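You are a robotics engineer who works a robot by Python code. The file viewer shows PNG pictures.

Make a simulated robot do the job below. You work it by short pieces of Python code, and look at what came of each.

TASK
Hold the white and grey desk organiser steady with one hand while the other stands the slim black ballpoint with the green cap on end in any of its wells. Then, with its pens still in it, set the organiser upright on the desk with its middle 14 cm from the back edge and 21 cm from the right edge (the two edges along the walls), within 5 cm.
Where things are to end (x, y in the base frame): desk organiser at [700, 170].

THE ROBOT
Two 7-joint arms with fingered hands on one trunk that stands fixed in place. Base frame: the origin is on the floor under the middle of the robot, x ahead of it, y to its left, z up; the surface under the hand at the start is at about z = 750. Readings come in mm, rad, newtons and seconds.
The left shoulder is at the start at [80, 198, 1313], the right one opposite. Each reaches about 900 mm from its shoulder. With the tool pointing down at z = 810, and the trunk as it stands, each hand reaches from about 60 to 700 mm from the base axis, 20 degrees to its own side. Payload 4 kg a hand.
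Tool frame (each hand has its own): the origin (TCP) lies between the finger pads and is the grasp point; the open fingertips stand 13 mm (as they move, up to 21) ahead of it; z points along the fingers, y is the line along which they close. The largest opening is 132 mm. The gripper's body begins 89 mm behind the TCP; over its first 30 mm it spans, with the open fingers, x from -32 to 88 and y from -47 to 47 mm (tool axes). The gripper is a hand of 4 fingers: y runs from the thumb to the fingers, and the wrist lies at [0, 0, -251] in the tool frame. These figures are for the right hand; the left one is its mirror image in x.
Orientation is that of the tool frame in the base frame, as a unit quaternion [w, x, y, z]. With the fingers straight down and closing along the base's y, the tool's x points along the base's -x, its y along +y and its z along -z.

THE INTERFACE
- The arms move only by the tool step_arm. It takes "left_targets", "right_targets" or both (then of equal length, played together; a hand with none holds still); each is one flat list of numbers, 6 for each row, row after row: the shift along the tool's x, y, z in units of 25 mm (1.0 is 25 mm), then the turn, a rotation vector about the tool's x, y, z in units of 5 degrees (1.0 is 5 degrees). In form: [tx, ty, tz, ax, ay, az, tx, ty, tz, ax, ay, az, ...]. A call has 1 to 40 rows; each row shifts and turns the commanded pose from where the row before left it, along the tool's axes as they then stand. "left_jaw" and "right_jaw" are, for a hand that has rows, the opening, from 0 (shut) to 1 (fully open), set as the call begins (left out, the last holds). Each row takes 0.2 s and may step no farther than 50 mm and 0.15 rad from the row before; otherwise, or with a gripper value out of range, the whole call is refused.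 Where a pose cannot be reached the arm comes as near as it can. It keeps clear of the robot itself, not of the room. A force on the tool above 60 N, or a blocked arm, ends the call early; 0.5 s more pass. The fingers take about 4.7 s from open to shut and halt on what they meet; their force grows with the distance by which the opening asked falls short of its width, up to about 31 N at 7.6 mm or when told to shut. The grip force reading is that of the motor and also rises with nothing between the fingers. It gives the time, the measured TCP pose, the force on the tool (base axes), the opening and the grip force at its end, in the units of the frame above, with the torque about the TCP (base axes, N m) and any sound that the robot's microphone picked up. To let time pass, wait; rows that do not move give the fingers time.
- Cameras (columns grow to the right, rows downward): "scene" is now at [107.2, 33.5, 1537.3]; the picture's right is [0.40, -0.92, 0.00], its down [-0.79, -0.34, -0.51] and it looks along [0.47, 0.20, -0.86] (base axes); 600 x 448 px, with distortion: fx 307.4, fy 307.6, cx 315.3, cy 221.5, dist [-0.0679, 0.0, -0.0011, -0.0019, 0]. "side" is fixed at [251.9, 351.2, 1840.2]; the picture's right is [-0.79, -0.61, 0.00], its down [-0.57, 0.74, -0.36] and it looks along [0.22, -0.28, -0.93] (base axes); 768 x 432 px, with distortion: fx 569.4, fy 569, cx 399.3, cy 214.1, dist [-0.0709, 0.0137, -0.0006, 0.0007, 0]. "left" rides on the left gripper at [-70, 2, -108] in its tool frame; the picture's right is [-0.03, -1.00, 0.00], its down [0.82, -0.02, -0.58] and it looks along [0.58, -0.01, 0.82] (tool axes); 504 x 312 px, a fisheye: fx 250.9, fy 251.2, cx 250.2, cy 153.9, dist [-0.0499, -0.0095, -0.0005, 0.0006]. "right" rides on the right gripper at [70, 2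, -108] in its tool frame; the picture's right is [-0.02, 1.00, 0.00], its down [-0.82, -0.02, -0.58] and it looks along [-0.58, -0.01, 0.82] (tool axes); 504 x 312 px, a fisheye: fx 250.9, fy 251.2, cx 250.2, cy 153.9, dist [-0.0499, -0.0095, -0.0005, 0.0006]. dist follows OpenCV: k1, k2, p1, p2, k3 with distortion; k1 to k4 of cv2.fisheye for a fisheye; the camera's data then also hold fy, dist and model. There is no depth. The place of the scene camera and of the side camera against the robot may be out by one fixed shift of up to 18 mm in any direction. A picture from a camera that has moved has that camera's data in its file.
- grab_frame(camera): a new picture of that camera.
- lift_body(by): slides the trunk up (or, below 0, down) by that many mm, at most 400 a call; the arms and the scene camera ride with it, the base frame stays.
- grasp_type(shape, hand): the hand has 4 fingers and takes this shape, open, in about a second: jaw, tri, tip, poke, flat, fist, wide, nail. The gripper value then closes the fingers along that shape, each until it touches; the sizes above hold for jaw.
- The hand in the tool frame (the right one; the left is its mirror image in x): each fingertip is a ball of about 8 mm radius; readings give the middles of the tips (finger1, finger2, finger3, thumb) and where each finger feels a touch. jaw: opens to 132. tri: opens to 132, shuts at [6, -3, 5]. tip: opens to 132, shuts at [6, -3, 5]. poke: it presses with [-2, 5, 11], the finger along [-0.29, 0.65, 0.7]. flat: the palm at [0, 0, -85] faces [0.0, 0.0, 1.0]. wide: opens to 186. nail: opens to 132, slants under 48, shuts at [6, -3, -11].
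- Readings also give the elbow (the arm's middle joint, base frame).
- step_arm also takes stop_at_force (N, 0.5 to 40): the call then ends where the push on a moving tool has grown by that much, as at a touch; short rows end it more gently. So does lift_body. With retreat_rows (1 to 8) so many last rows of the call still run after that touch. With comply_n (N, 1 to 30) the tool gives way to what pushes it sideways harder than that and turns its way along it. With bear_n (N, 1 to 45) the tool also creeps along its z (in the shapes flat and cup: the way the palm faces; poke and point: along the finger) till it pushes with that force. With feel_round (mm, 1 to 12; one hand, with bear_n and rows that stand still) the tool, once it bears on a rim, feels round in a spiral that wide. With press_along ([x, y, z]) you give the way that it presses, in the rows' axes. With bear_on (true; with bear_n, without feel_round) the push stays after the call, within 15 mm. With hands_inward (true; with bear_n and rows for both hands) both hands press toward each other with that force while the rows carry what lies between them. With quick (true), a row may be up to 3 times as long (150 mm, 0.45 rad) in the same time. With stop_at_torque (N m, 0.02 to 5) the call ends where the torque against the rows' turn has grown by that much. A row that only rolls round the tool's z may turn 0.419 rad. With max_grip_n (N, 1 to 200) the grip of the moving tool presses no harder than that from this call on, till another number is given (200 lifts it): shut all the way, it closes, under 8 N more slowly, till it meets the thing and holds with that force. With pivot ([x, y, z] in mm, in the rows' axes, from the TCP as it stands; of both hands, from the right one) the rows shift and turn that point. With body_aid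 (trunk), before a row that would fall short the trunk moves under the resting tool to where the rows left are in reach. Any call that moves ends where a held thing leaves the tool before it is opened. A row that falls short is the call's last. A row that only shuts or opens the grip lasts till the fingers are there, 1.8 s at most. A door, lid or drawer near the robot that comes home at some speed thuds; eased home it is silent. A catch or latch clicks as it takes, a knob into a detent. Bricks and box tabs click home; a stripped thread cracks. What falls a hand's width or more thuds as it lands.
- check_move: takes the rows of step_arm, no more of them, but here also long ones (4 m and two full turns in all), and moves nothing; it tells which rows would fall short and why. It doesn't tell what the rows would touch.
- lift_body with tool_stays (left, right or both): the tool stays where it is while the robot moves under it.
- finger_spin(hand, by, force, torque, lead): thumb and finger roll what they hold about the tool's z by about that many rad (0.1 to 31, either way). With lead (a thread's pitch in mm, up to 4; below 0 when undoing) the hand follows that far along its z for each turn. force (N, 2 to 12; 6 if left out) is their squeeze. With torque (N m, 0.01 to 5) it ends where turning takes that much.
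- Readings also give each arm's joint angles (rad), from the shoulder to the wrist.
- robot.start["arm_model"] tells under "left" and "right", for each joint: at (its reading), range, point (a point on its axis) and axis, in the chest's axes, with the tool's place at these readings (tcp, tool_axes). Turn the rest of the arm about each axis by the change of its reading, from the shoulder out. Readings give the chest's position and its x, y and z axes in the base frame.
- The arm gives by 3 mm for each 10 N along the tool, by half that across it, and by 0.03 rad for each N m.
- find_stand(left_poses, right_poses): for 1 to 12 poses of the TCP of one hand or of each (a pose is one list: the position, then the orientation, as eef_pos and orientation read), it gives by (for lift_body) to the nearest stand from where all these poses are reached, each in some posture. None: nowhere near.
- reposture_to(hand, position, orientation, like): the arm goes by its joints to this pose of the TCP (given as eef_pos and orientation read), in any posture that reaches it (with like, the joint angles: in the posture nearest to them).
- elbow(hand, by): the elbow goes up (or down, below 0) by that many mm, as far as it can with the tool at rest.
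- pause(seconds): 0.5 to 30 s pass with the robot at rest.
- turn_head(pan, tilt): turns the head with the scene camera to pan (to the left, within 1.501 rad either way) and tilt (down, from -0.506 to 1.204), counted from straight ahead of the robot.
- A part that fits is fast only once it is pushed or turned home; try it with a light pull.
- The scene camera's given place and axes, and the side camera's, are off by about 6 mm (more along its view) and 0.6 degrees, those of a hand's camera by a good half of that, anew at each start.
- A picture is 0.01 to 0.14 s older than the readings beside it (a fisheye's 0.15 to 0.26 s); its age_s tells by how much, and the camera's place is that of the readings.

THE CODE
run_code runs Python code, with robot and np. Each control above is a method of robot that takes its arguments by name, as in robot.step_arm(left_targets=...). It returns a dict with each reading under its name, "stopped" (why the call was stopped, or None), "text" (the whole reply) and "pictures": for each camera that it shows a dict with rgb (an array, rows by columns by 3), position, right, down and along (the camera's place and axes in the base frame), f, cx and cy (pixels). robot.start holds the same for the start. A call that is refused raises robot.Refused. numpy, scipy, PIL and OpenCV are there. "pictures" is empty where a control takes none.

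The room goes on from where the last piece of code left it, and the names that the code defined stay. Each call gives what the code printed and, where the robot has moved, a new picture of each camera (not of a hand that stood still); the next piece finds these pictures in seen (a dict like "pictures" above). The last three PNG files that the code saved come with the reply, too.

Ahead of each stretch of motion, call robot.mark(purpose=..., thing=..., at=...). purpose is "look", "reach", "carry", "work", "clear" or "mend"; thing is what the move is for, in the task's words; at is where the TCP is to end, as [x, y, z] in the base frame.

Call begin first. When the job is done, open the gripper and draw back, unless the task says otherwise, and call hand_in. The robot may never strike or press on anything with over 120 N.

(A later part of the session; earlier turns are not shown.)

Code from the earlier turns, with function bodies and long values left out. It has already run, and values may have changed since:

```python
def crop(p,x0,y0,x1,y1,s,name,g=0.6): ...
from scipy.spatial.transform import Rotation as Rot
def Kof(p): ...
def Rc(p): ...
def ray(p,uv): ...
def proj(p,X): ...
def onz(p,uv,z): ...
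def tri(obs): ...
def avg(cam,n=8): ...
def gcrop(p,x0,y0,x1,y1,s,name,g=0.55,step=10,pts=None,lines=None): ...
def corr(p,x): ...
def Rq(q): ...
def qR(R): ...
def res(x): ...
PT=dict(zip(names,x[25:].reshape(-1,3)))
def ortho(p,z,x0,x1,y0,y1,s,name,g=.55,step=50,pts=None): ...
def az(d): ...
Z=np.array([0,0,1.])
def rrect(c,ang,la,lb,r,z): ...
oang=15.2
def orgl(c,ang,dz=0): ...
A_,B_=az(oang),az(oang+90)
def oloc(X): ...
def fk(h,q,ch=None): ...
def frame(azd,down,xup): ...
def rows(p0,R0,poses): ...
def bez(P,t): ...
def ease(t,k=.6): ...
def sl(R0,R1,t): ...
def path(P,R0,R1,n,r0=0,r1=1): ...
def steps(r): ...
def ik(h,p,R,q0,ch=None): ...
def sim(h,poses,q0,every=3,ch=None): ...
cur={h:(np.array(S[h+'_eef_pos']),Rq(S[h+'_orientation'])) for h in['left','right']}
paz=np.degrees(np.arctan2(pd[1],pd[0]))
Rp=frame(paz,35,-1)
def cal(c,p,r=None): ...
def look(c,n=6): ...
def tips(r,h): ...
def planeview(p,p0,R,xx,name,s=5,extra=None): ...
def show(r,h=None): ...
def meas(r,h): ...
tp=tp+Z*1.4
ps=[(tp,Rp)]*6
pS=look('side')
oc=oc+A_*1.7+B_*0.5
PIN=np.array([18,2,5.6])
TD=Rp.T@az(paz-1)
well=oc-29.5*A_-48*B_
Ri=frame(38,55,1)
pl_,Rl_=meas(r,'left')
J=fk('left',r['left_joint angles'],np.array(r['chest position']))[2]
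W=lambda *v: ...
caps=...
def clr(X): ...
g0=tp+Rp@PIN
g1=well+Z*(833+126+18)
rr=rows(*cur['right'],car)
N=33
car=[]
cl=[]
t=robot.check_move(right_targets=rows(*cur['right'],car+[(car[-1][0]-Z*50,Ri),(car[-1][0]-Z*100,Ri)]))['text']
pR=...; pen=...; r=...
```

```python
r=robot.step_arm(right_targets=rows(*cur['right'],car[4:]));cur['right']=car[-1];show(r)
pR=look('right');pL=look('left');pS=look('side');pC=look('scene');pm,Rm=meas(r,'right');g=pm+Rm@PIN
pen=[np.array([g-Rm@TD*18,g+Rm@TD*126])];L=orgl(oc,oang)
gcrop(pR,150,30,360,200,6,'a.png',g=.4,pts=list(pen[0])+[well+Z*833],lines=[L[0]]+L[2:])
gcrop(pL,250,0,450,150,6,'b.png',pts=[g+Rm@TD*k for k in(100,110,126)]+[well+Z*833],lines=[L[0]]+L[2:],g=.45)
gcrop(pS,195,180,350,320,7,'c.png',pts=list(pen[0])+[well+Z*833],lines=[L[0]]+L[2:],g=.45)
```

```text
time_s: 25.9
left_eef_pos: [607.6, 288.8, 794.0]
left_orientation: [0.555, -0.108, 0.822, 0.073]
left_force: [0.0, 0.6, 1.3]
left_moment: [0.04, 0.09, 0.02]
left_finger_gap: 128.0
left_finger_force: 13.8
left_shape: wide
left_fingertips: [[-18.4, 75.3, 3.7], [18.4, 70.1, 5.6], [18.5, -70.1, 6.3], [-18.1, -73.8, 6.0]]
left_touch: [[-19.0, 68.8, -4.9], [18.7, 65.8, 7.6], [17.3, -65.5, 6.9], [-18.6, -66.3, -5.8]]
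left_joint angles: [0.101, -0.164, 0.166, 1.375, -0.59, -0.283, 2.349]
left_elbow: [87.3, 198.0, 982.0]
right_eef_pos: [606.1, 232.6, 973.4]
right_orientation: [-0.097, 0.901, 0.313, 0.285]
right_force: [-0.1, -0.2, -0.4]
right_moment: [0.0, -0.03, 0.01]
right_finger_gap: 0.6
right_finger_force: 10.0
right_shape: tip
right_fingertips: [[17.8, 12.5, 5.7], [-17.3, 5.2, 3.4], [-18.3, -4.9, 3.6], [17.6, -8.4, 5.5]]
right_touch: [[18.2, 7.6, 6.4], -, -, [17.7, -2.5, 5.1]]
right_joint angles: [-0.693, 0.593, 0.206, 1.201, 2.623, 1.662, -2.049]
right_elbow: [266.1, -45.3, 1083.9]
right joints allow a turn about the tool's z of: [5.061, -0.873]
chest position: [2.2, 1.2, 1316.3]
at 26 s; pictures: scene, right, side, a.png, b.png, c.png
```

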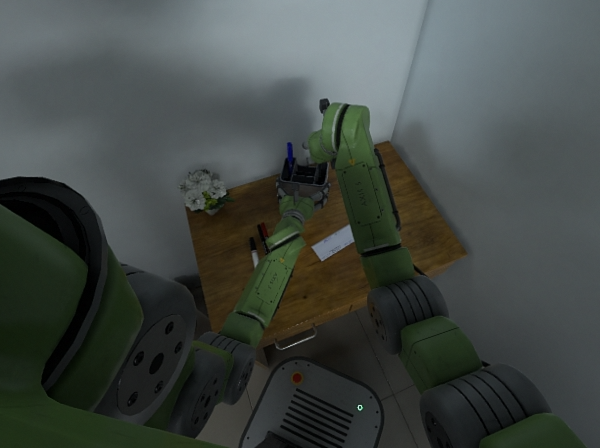

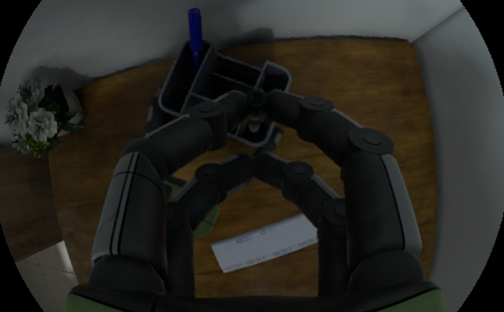

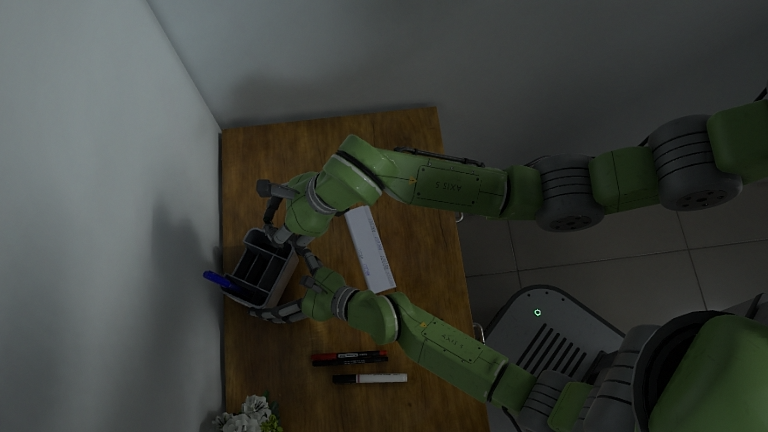

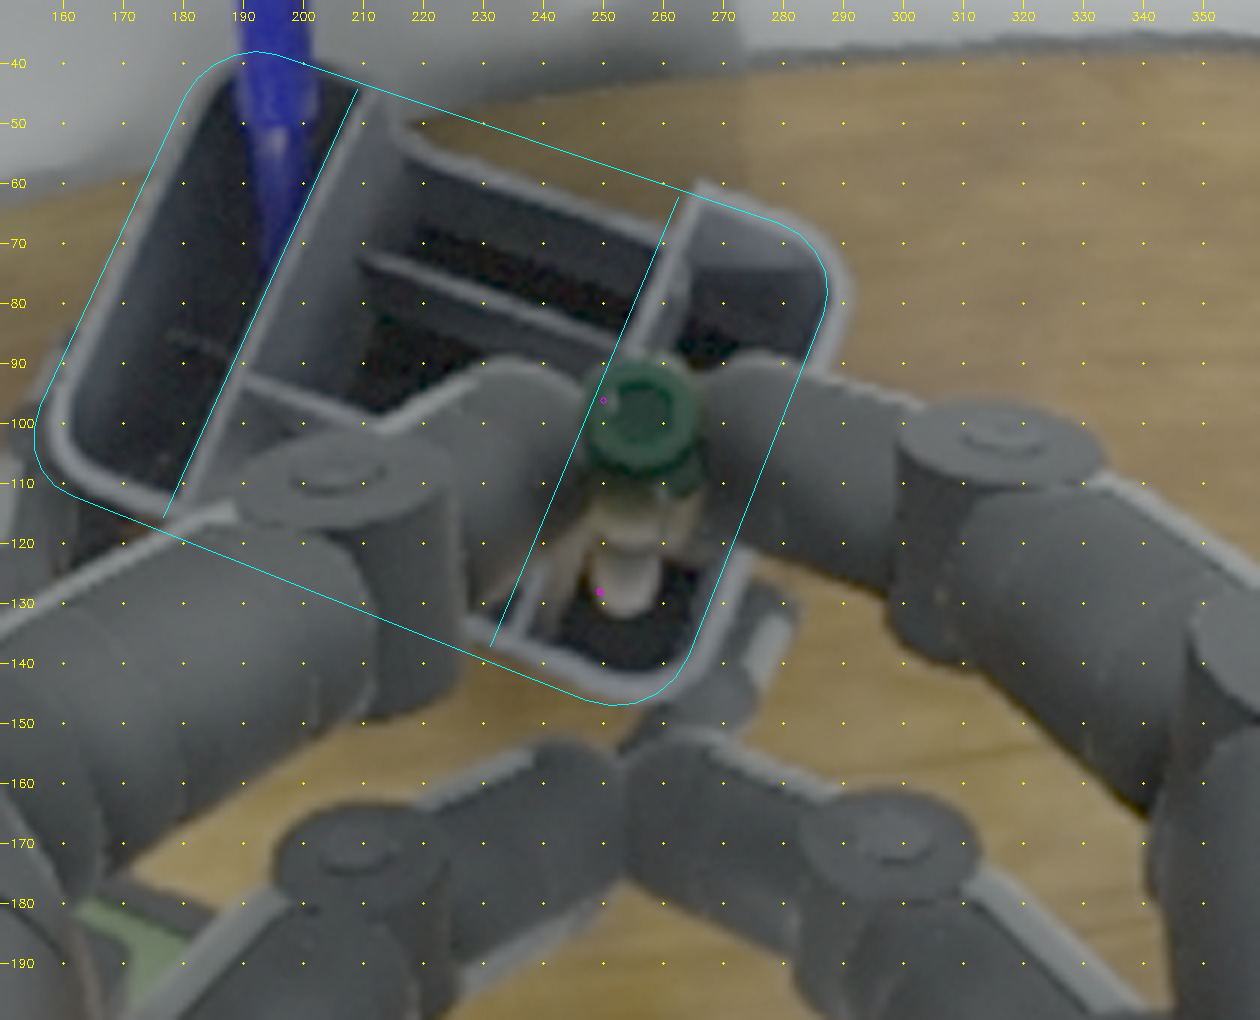

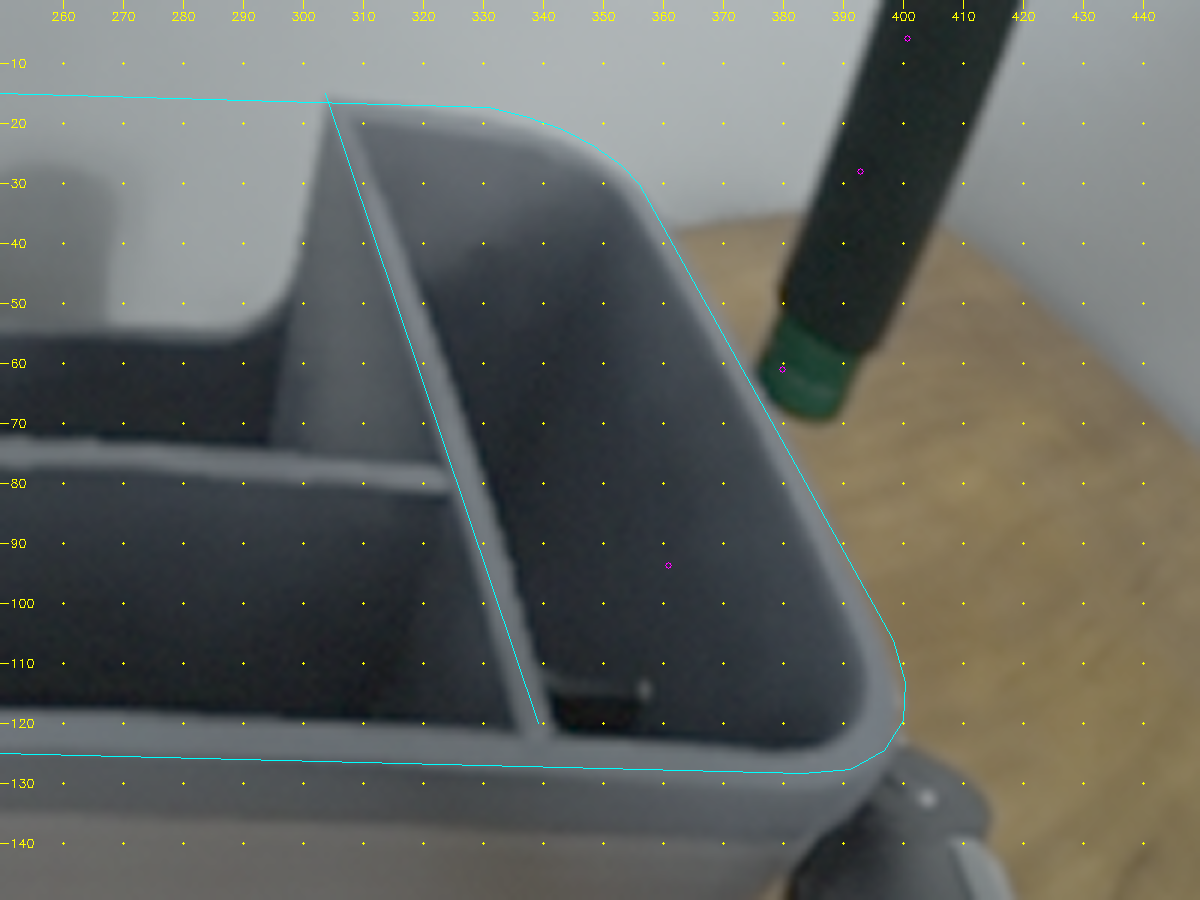

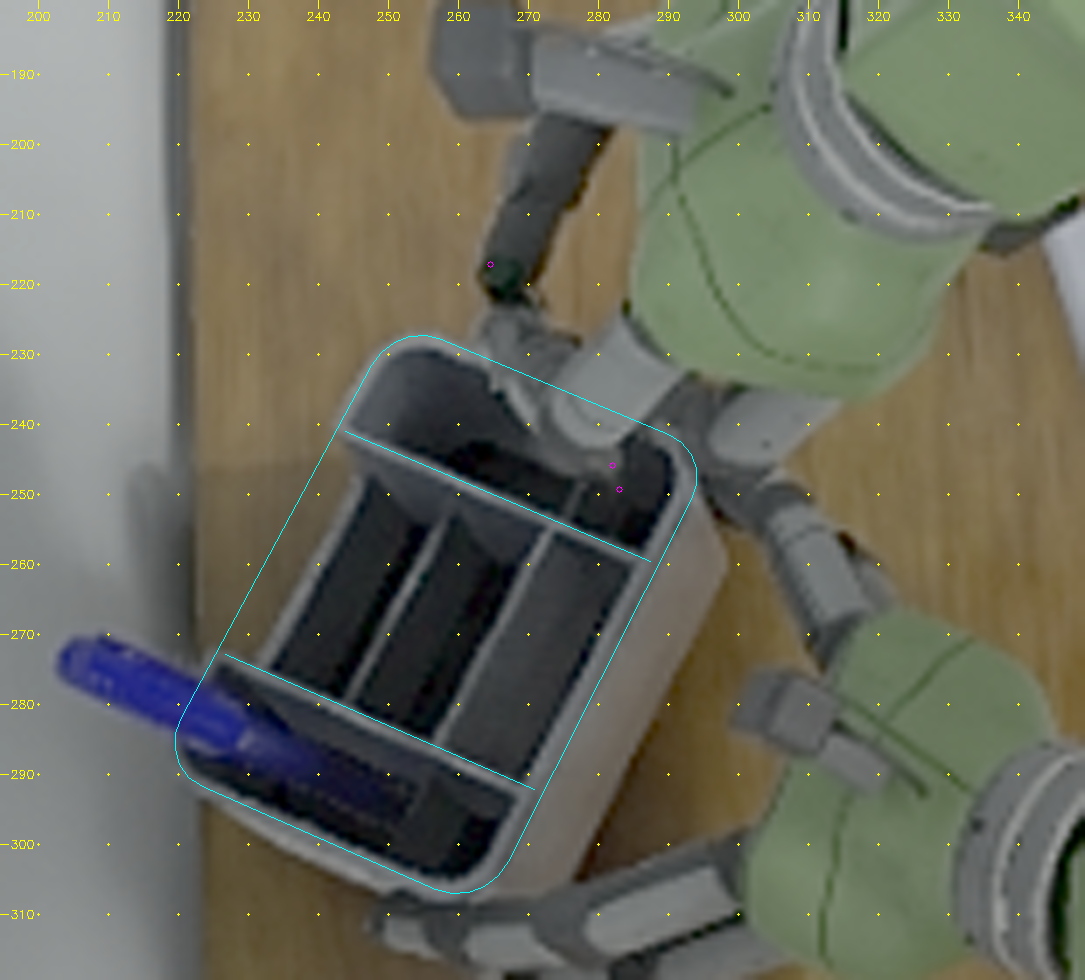

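```python
tail,e=tri([(pL,(383.5,65)),(pR,(250,128.8))]);print('tail',oloc(tail),e)
X,e=tri([(pL,(348,113.7)),(pS,(277.3,251))]);print('divider',oloc(X),e)
d=well-tail;d[2]=0;print(d)
if np.linalg.norm(d)<4:
    p0=cur['right'][0]
    ps=[(p0+d*min(1,i/3)-Z*5*i,Ri) for i in range(1,17)]+[(p0+d-Z*(80+3*i),Ri) for i in range(1,7)]
    r=robot.step_arm(right_targets=rows(*cur['right'],ps),stop_at_force=2.5);show(r)
    pR=look('right');pL=look('left');pS=look('side');pm,Rm=meas(r,'right');g=pm+Rm@PIN;print(oloc(g),oloc(g+Rm@TD*126))
    gcrop(pR,100,0,400,220,4,'a.png',g=.4)
    gcrop(pL,200,0,504,200,4,'b.png',g=.45)
```

```text
tail [-32.07 -50.27 852.4 ] [0.63 0.63]
divider [-14.9  -50.   806.53] [4.39 4.39]
[1.88 2.86 0.  ]
time_s: 30.7
left_eef_pos: [607.6, 288.9, 794.0]
left_orientation: [0.555, -0.108, 0.822, 0.073]
left_force: [-0.1, -0.1, 0.7]
left_moment: [0.02, 0.1, 0.0]
left_finger_gap: 127.8
left_finger_force: 13.9
left_shape: wide
left_fingertips: [[-18.4, 75.3, 3.7], [18.4, 70.1, 5.6], [18.5, -70.1, 6.3], [-18.4, -73.1, 4.8]]
left_touch: [[-18.9, 67.9, -5.1], [16.9, 65.3, 6.8], [18.0, -64.8, 7.7], [-18.2, -67.2, -5.8]]
left_joint angles: [0.101, -0.164, 0.166, 1.375, -0.59, -0.283, 2.347]
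left_elbow: [87.3, 198.0, 982.0]
right_eef_pos: [606.9, 235.5, 874.6]
right_orientation: [-0.097, 0.901, 0.313, 0.285]
right_force: [0.3, 0.2, -0.3]
right_moment: [0.0, 0.0, 0.01]
right_finger_gap: 0.6
right_finger_force: 9.9
right_shape: tip
right_fingertips: [[17.8, 12.5, 5.7], [-17.3, 5.2, 3.4], [-18.3, -4.9, 3.6], [17.6, -8.4, 5.5]]
right_touch: [[17.6, 6.9, 6.2], -, -, [18.9, -3.0, 5.8]]
right_joint angles: [-0.695, 0.604, 0.068, 1.059, 2.751, 1.319, -1.909]
right_elbow: [255.8, -52.6, 1069.4]
right joints allow a turn about the tool's z of: [4.887, -1.047]
chest position: [2.2, 1.3, 1316.3]
[-29.27 -48.12 880.36] [-29.88 -46.49 754.37]
at 31 s; pictures: scene, right, side, a.png, b.png
```

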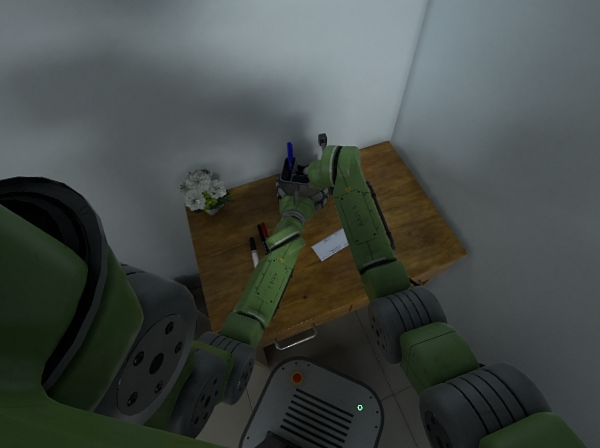

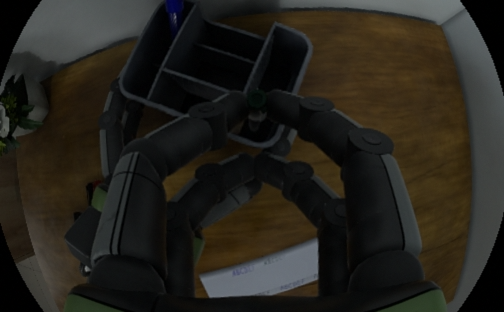

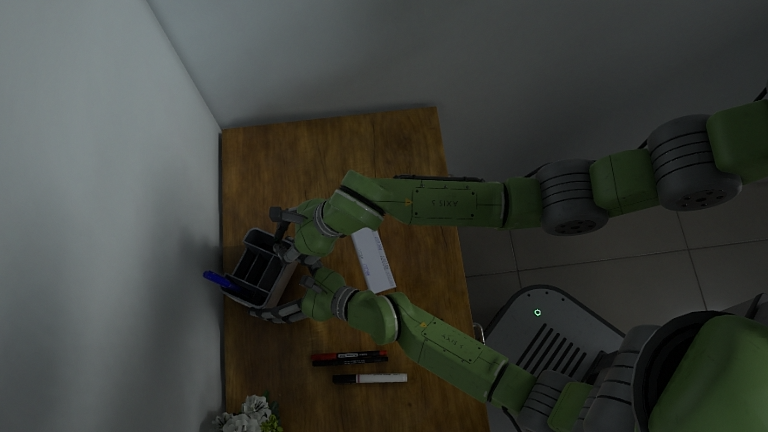

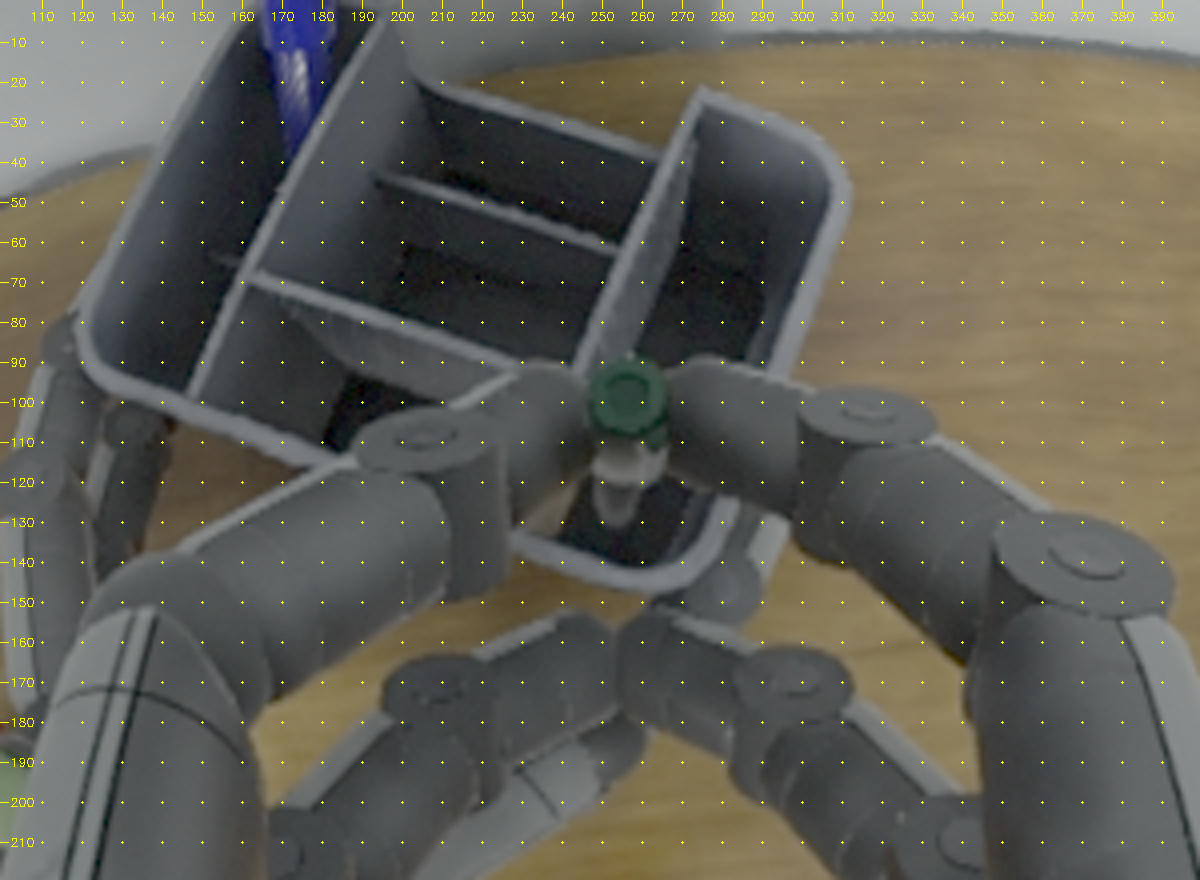

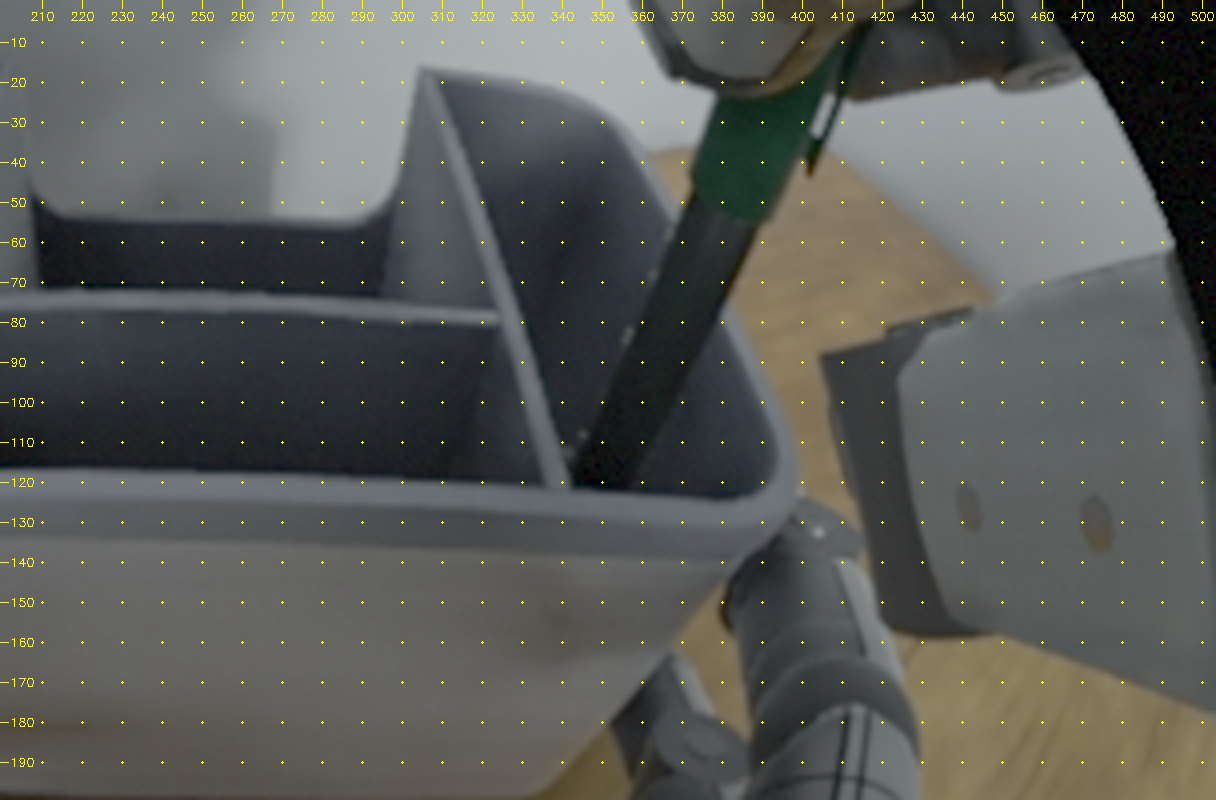

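```python
cur['right']=ps[-1];p0=cur['right'][0]
Rr=frame(28,55,1);pend=np.array([520,70,985.])
ps=[(p0-Z*1,Ri)]*4+path([p0-Z*1,p0-Ri[:,2]*70+Z*30,pend],Ri,Rr,11,.2,1)
rr=rows(*cur['right'],ps);print(steps(rr));t=robot.check_move(right_targets=rr)['text'];print(t)
if t.startswith('every'):
    robot.mark(purpose='clear',thing='slim black ballpoint with the green cap',at=pend.tolist())
    r=robot.step_arm(right_targets=rr,right_jaw=36/132);cur['right']=ps[-1];show(r)
    pR=look('right');pL=look('left');pS=look('side')
    gcrop(pL,0,0,504,312,3,'a.png',g=.45,step=20)
    gcrop(pS,195,205,350,345,7,'b.png',g=.45)
```

```text
(np.float64(27.6), np.float64(0.026))
every row is in reach
right fingertips at the last pose, as now bent (base frame): [[541.0, 65.0, 992.0], [510.0, 56.0, 973.0], [506.0, 65.0, 973.0], [531.0, 82.0, 992.0]]
time_s: 34.2
left_eef_pos: [607.7, 288.5, 794.1]
left_orientation: [0.555, -0.108, 0.822, 0.072]
left_force: [0.0, 0.0, 0.6]
left_moment: [0.03, 0.08, 0.0]
left_finger_gap: 127.8
left_finger_force: 14.5
left_shape: wide
left_fingertips: [[-18.4, 75.3, 3.7], [18.4, 70.1, 5.6], [18.5, -70.1, 6.3], [-18.4, -73.1, 4.8]]
left_touch: [[-19.1, 68.2, -4.9], [18.0, 66.6, 6.8], [17.8, -64.4, 7.4], [-19.7, -67.4, -5.9]]
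left_joint angles: [0.103, -0.162, 0.168, 1.374, -0.585, -0.283, 2.344]
left_elbow: [89.2, 199.1, 980.5]
right_eef_pos: [519.1, 65.1, 986.3]
right_orientation: [-0.075, 0.925, 0.23, 0.293]
right_force: [0.0, -0.7, 0.4]
right_moment: [0.02, -0.03, -0.02]
right_finger_gap: 36.5
right_finger_force: 0.0
right_shape: tip
right_fingertips: [[17.9, 25.6, 4.8], [-18.0, 26.6, 4.6], [-17.9, -26.0, 5.2], [18.3, -26.2, 5.5]]
right_joint angles: [-0.56, 0.063, 0.382, 1.871, 2.388, 2.1, -2.234]
right_elbow: [177.1, -133.1, 1013.1]
right joints allow a turn about the tool's z of: [5.236, -0.698]
chest position: [2.3, 1.3, 1315.4]
at 34 s; pictures: scene, right, side, a.png, b.png
```

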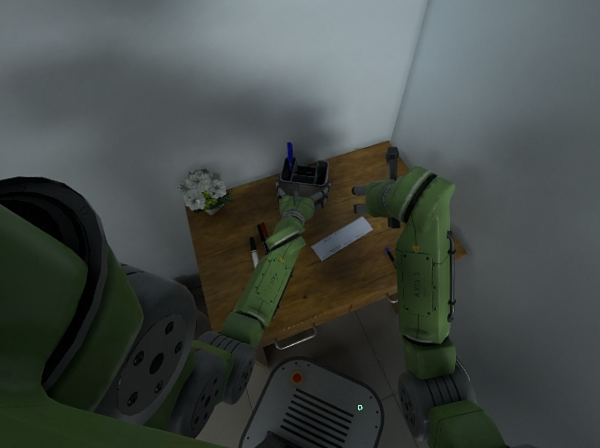

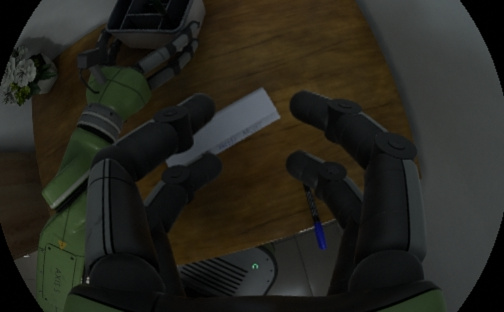

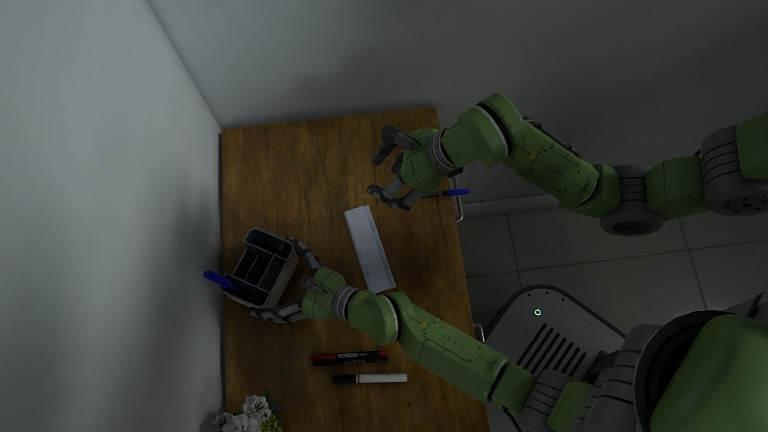

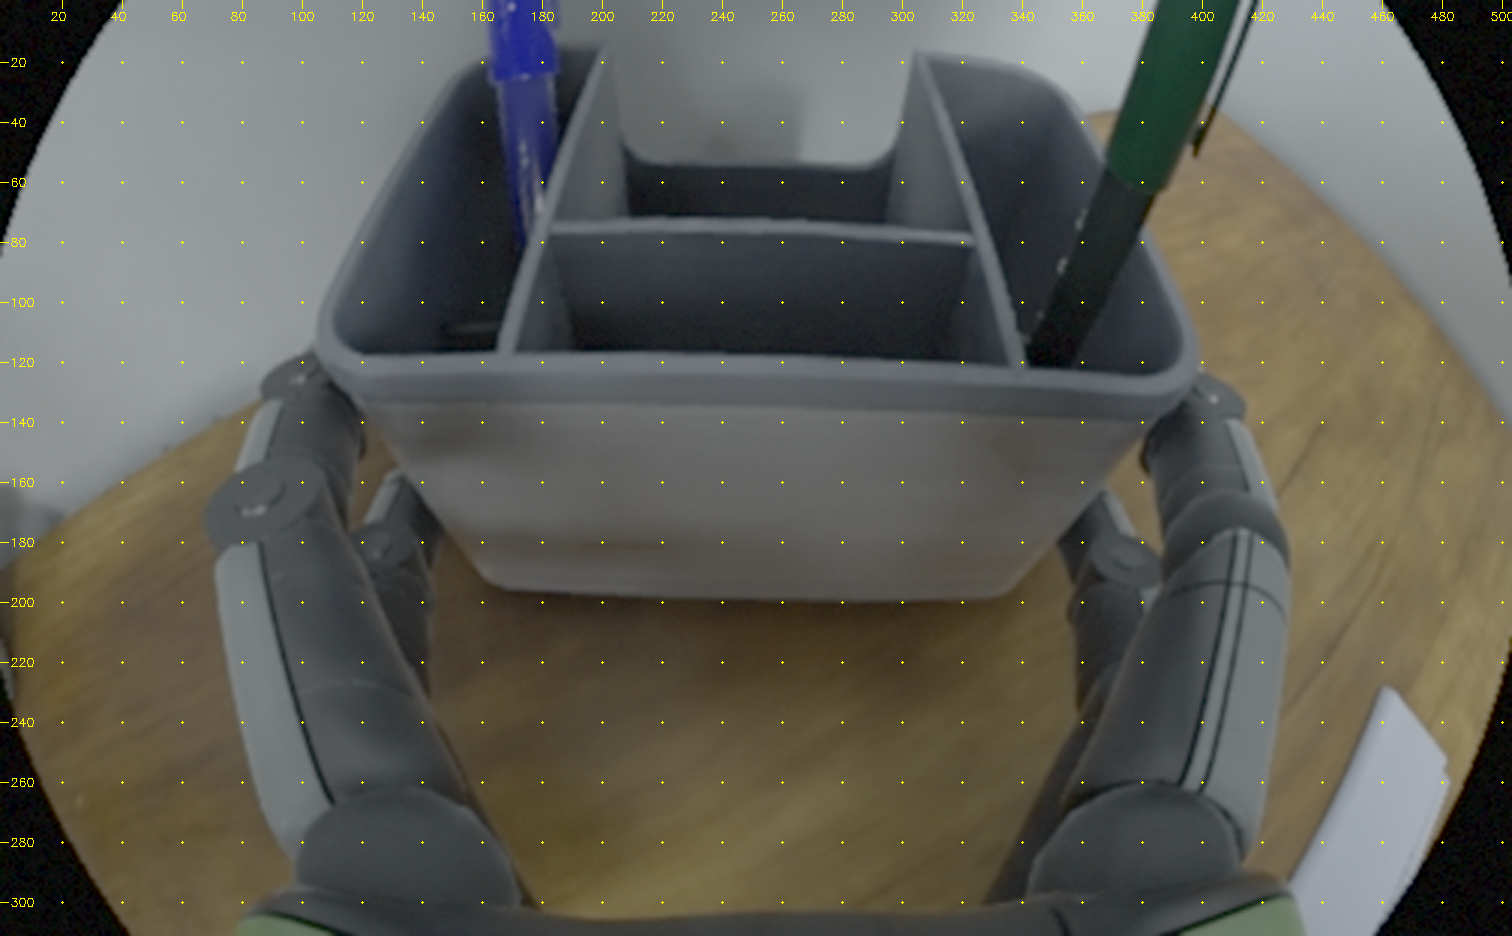

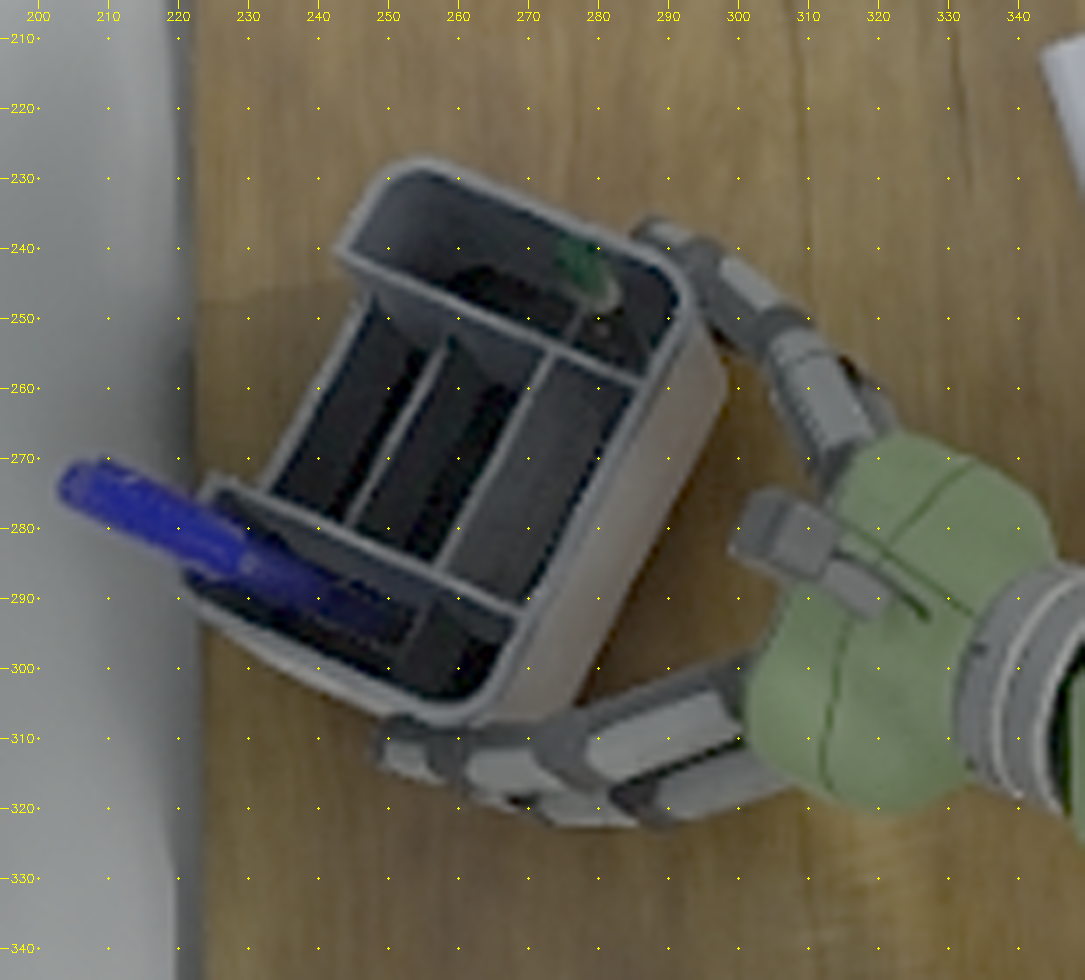

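```python
goal=np.array([700,168,0.]);dA=-15
p0,R0_=cur['left'];off=p0-oc
def opose(c,ang):
    Rz=Rot.from_rotvec(Z*np.radians(ang)).as_matrix();return (c+Rz@off,Rz@R0_)
dv=goal-oc
up=[opose(oc+dv*f+Z*h,dA*f) for f,h in[(0,2),(0,6),(.01,11),(.03,16)]]
c1=oc+dv*.03+Z*16
go=[]
for i in range(1,15):
    t=ease(i/14,.8);c=bez([c1,c1+dv*.2+Z*12,goal+Z*30,goal+Z*6],t);go.append(opose(c,dA*((c-oc)@dv)/(dv@dv)))
t=robot.check_move(left_targets=rows(*cur['left'],up+go+[opose(goal-Z*2,dA)]))['text'];print(t)
if t.startswith('every'):
    robot.mark(purpose='carry',thing='desk organiser',at=opose(goal,dA)[0].round().tolist())
    r=robot.step_arm(left_targets=rows(*cur['left'],up));cur['left']=up[-1];show(r,'left')
    pL=look('left')
    gcrop(pL,0,0,504,312,3,'a.png',g=.45,step=20)
```

```text
every row is in reach
left fingertips at the last pose, as now bent (base frame): [[678.0, 241.0, 807.0], [667.0, 237.0, 773.0], [667.0, 96.0, 772.0], [680.0, 92.0, 806.0]]
time_s: 35.7
left_eef_pos: [609.5, 286.7, 809.0]
left_orientation: [0.554, -0.105, 0.823, 0.071]
left_force: [-0.2, 0.2, -2.1]
left_moment: [0.0, 0.08, 0.01]
left_finger_gap: 127.8
left_finger_force: 14.5
left_shape: wide
left_fingertips: [[-18.4, 75.3, 3.7], [18.4, 70.1, 5.6], [18.5, -70.1, 6.3], [-18.4, -73.1, 4.8]]
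left_touch: [[-18.7, 68.3, -4.7], [17.9, 66.1, 7.6], [18.1, -65.0, 7.0], [-18.8, -67.6, -5.8]]
left_joint angles: [0.098, -0.201, 0.227, 1.401, -0.469, -0.325, 2.243]
left_elbow: [88.8, 198.4, 983.4]
left joints allow a turn about the tool's z of: [6.283, -0.698]
chest position: [1.5, 0.1, 1314.8]
at 36 s; pictures: scene, left, side, a.png
```

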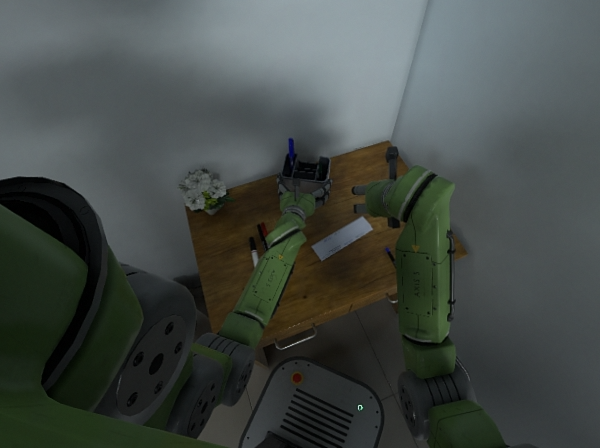

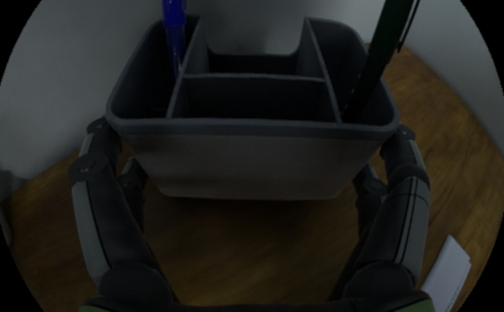

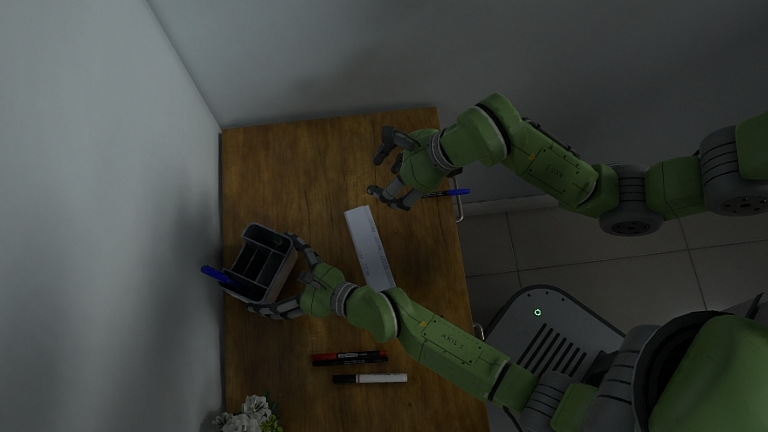

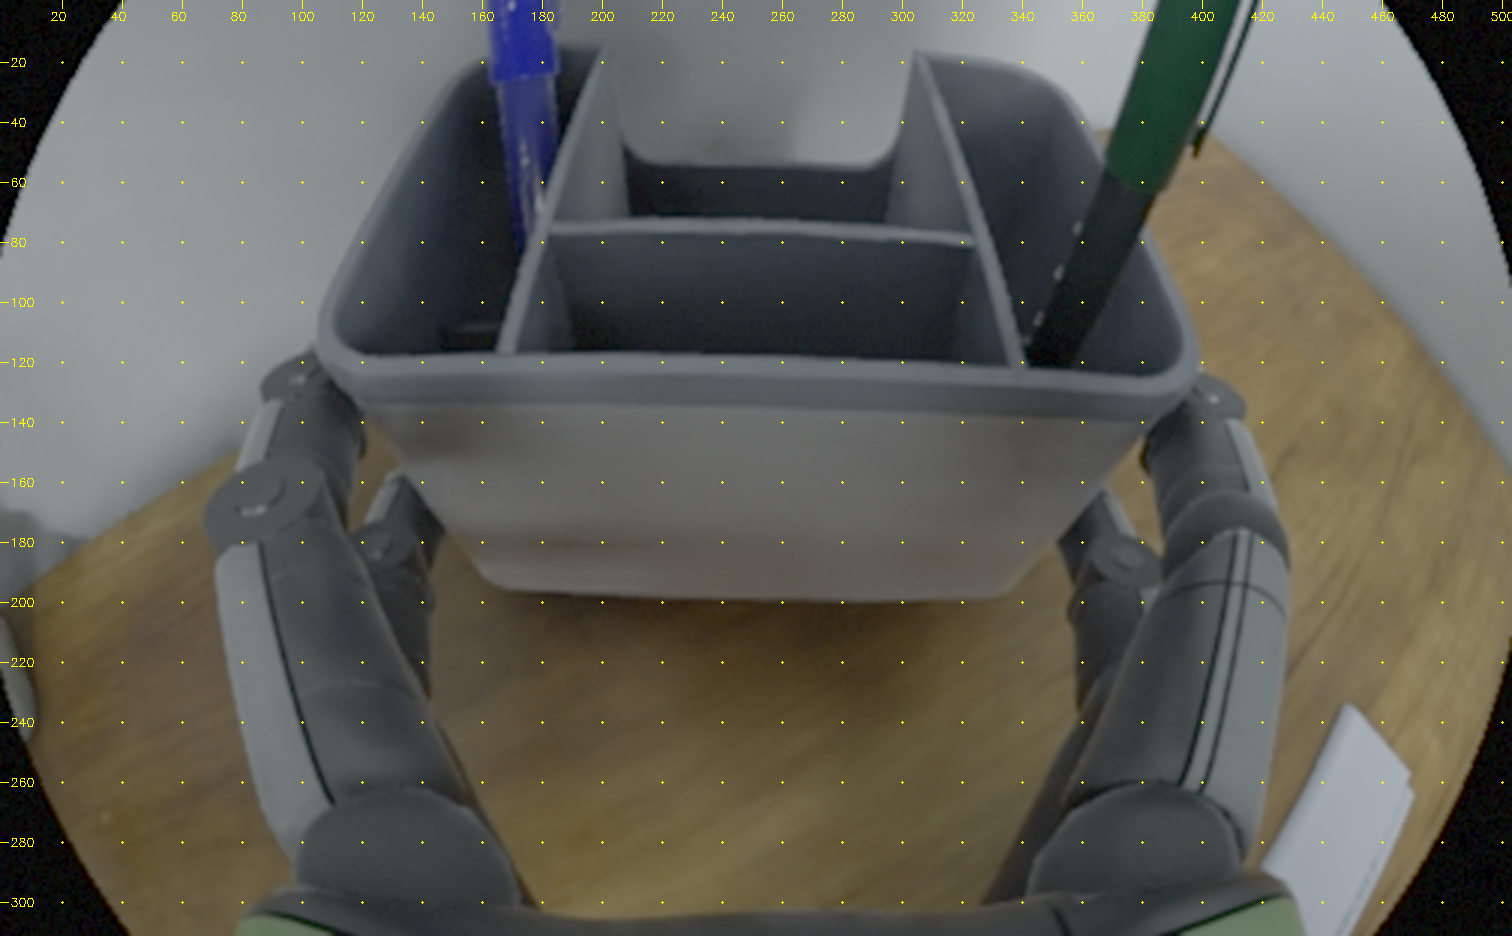

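```python
r=robot.step_arm(left_targets=rows(*cur['left'],go));cur['left']=go[-1];print(r['stopped'],r['left_eef_pos'],r['left_force'])
if r['stopped'] is None:
    dn=[opose(goal+Z*h,dA) for h in(4,2,.5,-1,-2,-3)]
    r=robot.step_arm(left_targets=rows(*cur['left'],dn),stop_at_force=3);show(r,'left')
pL=look('left');pS=look('side');L=orgl(goal,oang+dA)
gcrop(pL,0,0,504,312,3,'a.png',g=.45,step=20,lines=L)
gcrop(pS,205,120,385,290,6,'b.png',g=.45,lines=L)
```

```text
None [668.1, 167.6, 797.8] [0.5, 0.0, -1.1]
time_s: 40.6
left_eef_pos: [669.4, 166.0, 792.8]
left_orientation: [0.558, -0.003, 0.83, 0.002]
left_force: [-0.2, 0.3, 0.3]
left_moment: [0.0, 0.07, -0.01]
left_finger_gap: 128.4
left_finger_force: 13.7
left_shape: wide
left_fingertips: [[-18.4, 75.3, 3.7], [18.4, 70.1, 5.6], [18.5, -70.1, 6.3], [-18.9, -73.7, 4.2]]
left_touch: [[-18.6, 68.5, -4.9], [18.0, 65.7, 6.5], [18.1, -65.0, 6.8], [-19.4, -67.0, -6.7]]
left_joint angles: [-0.094, 0.0, 0.178, 1.183, -0.431, -0.23, 2.147]
left_elbow: [147.6, 189.9, 990.7]
left joints allow a turn about the tool's z of: [6.283, -0.873]
chest position: [1.6, -0.2, 1314.8]
stopped in row 6 (left hand): the force on the tool changed by as much as was asked; the commanded pose now lies on the row's line, as far along as the tool got
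at 41 s; pictures: scene, left, side, a.png, b.png
```

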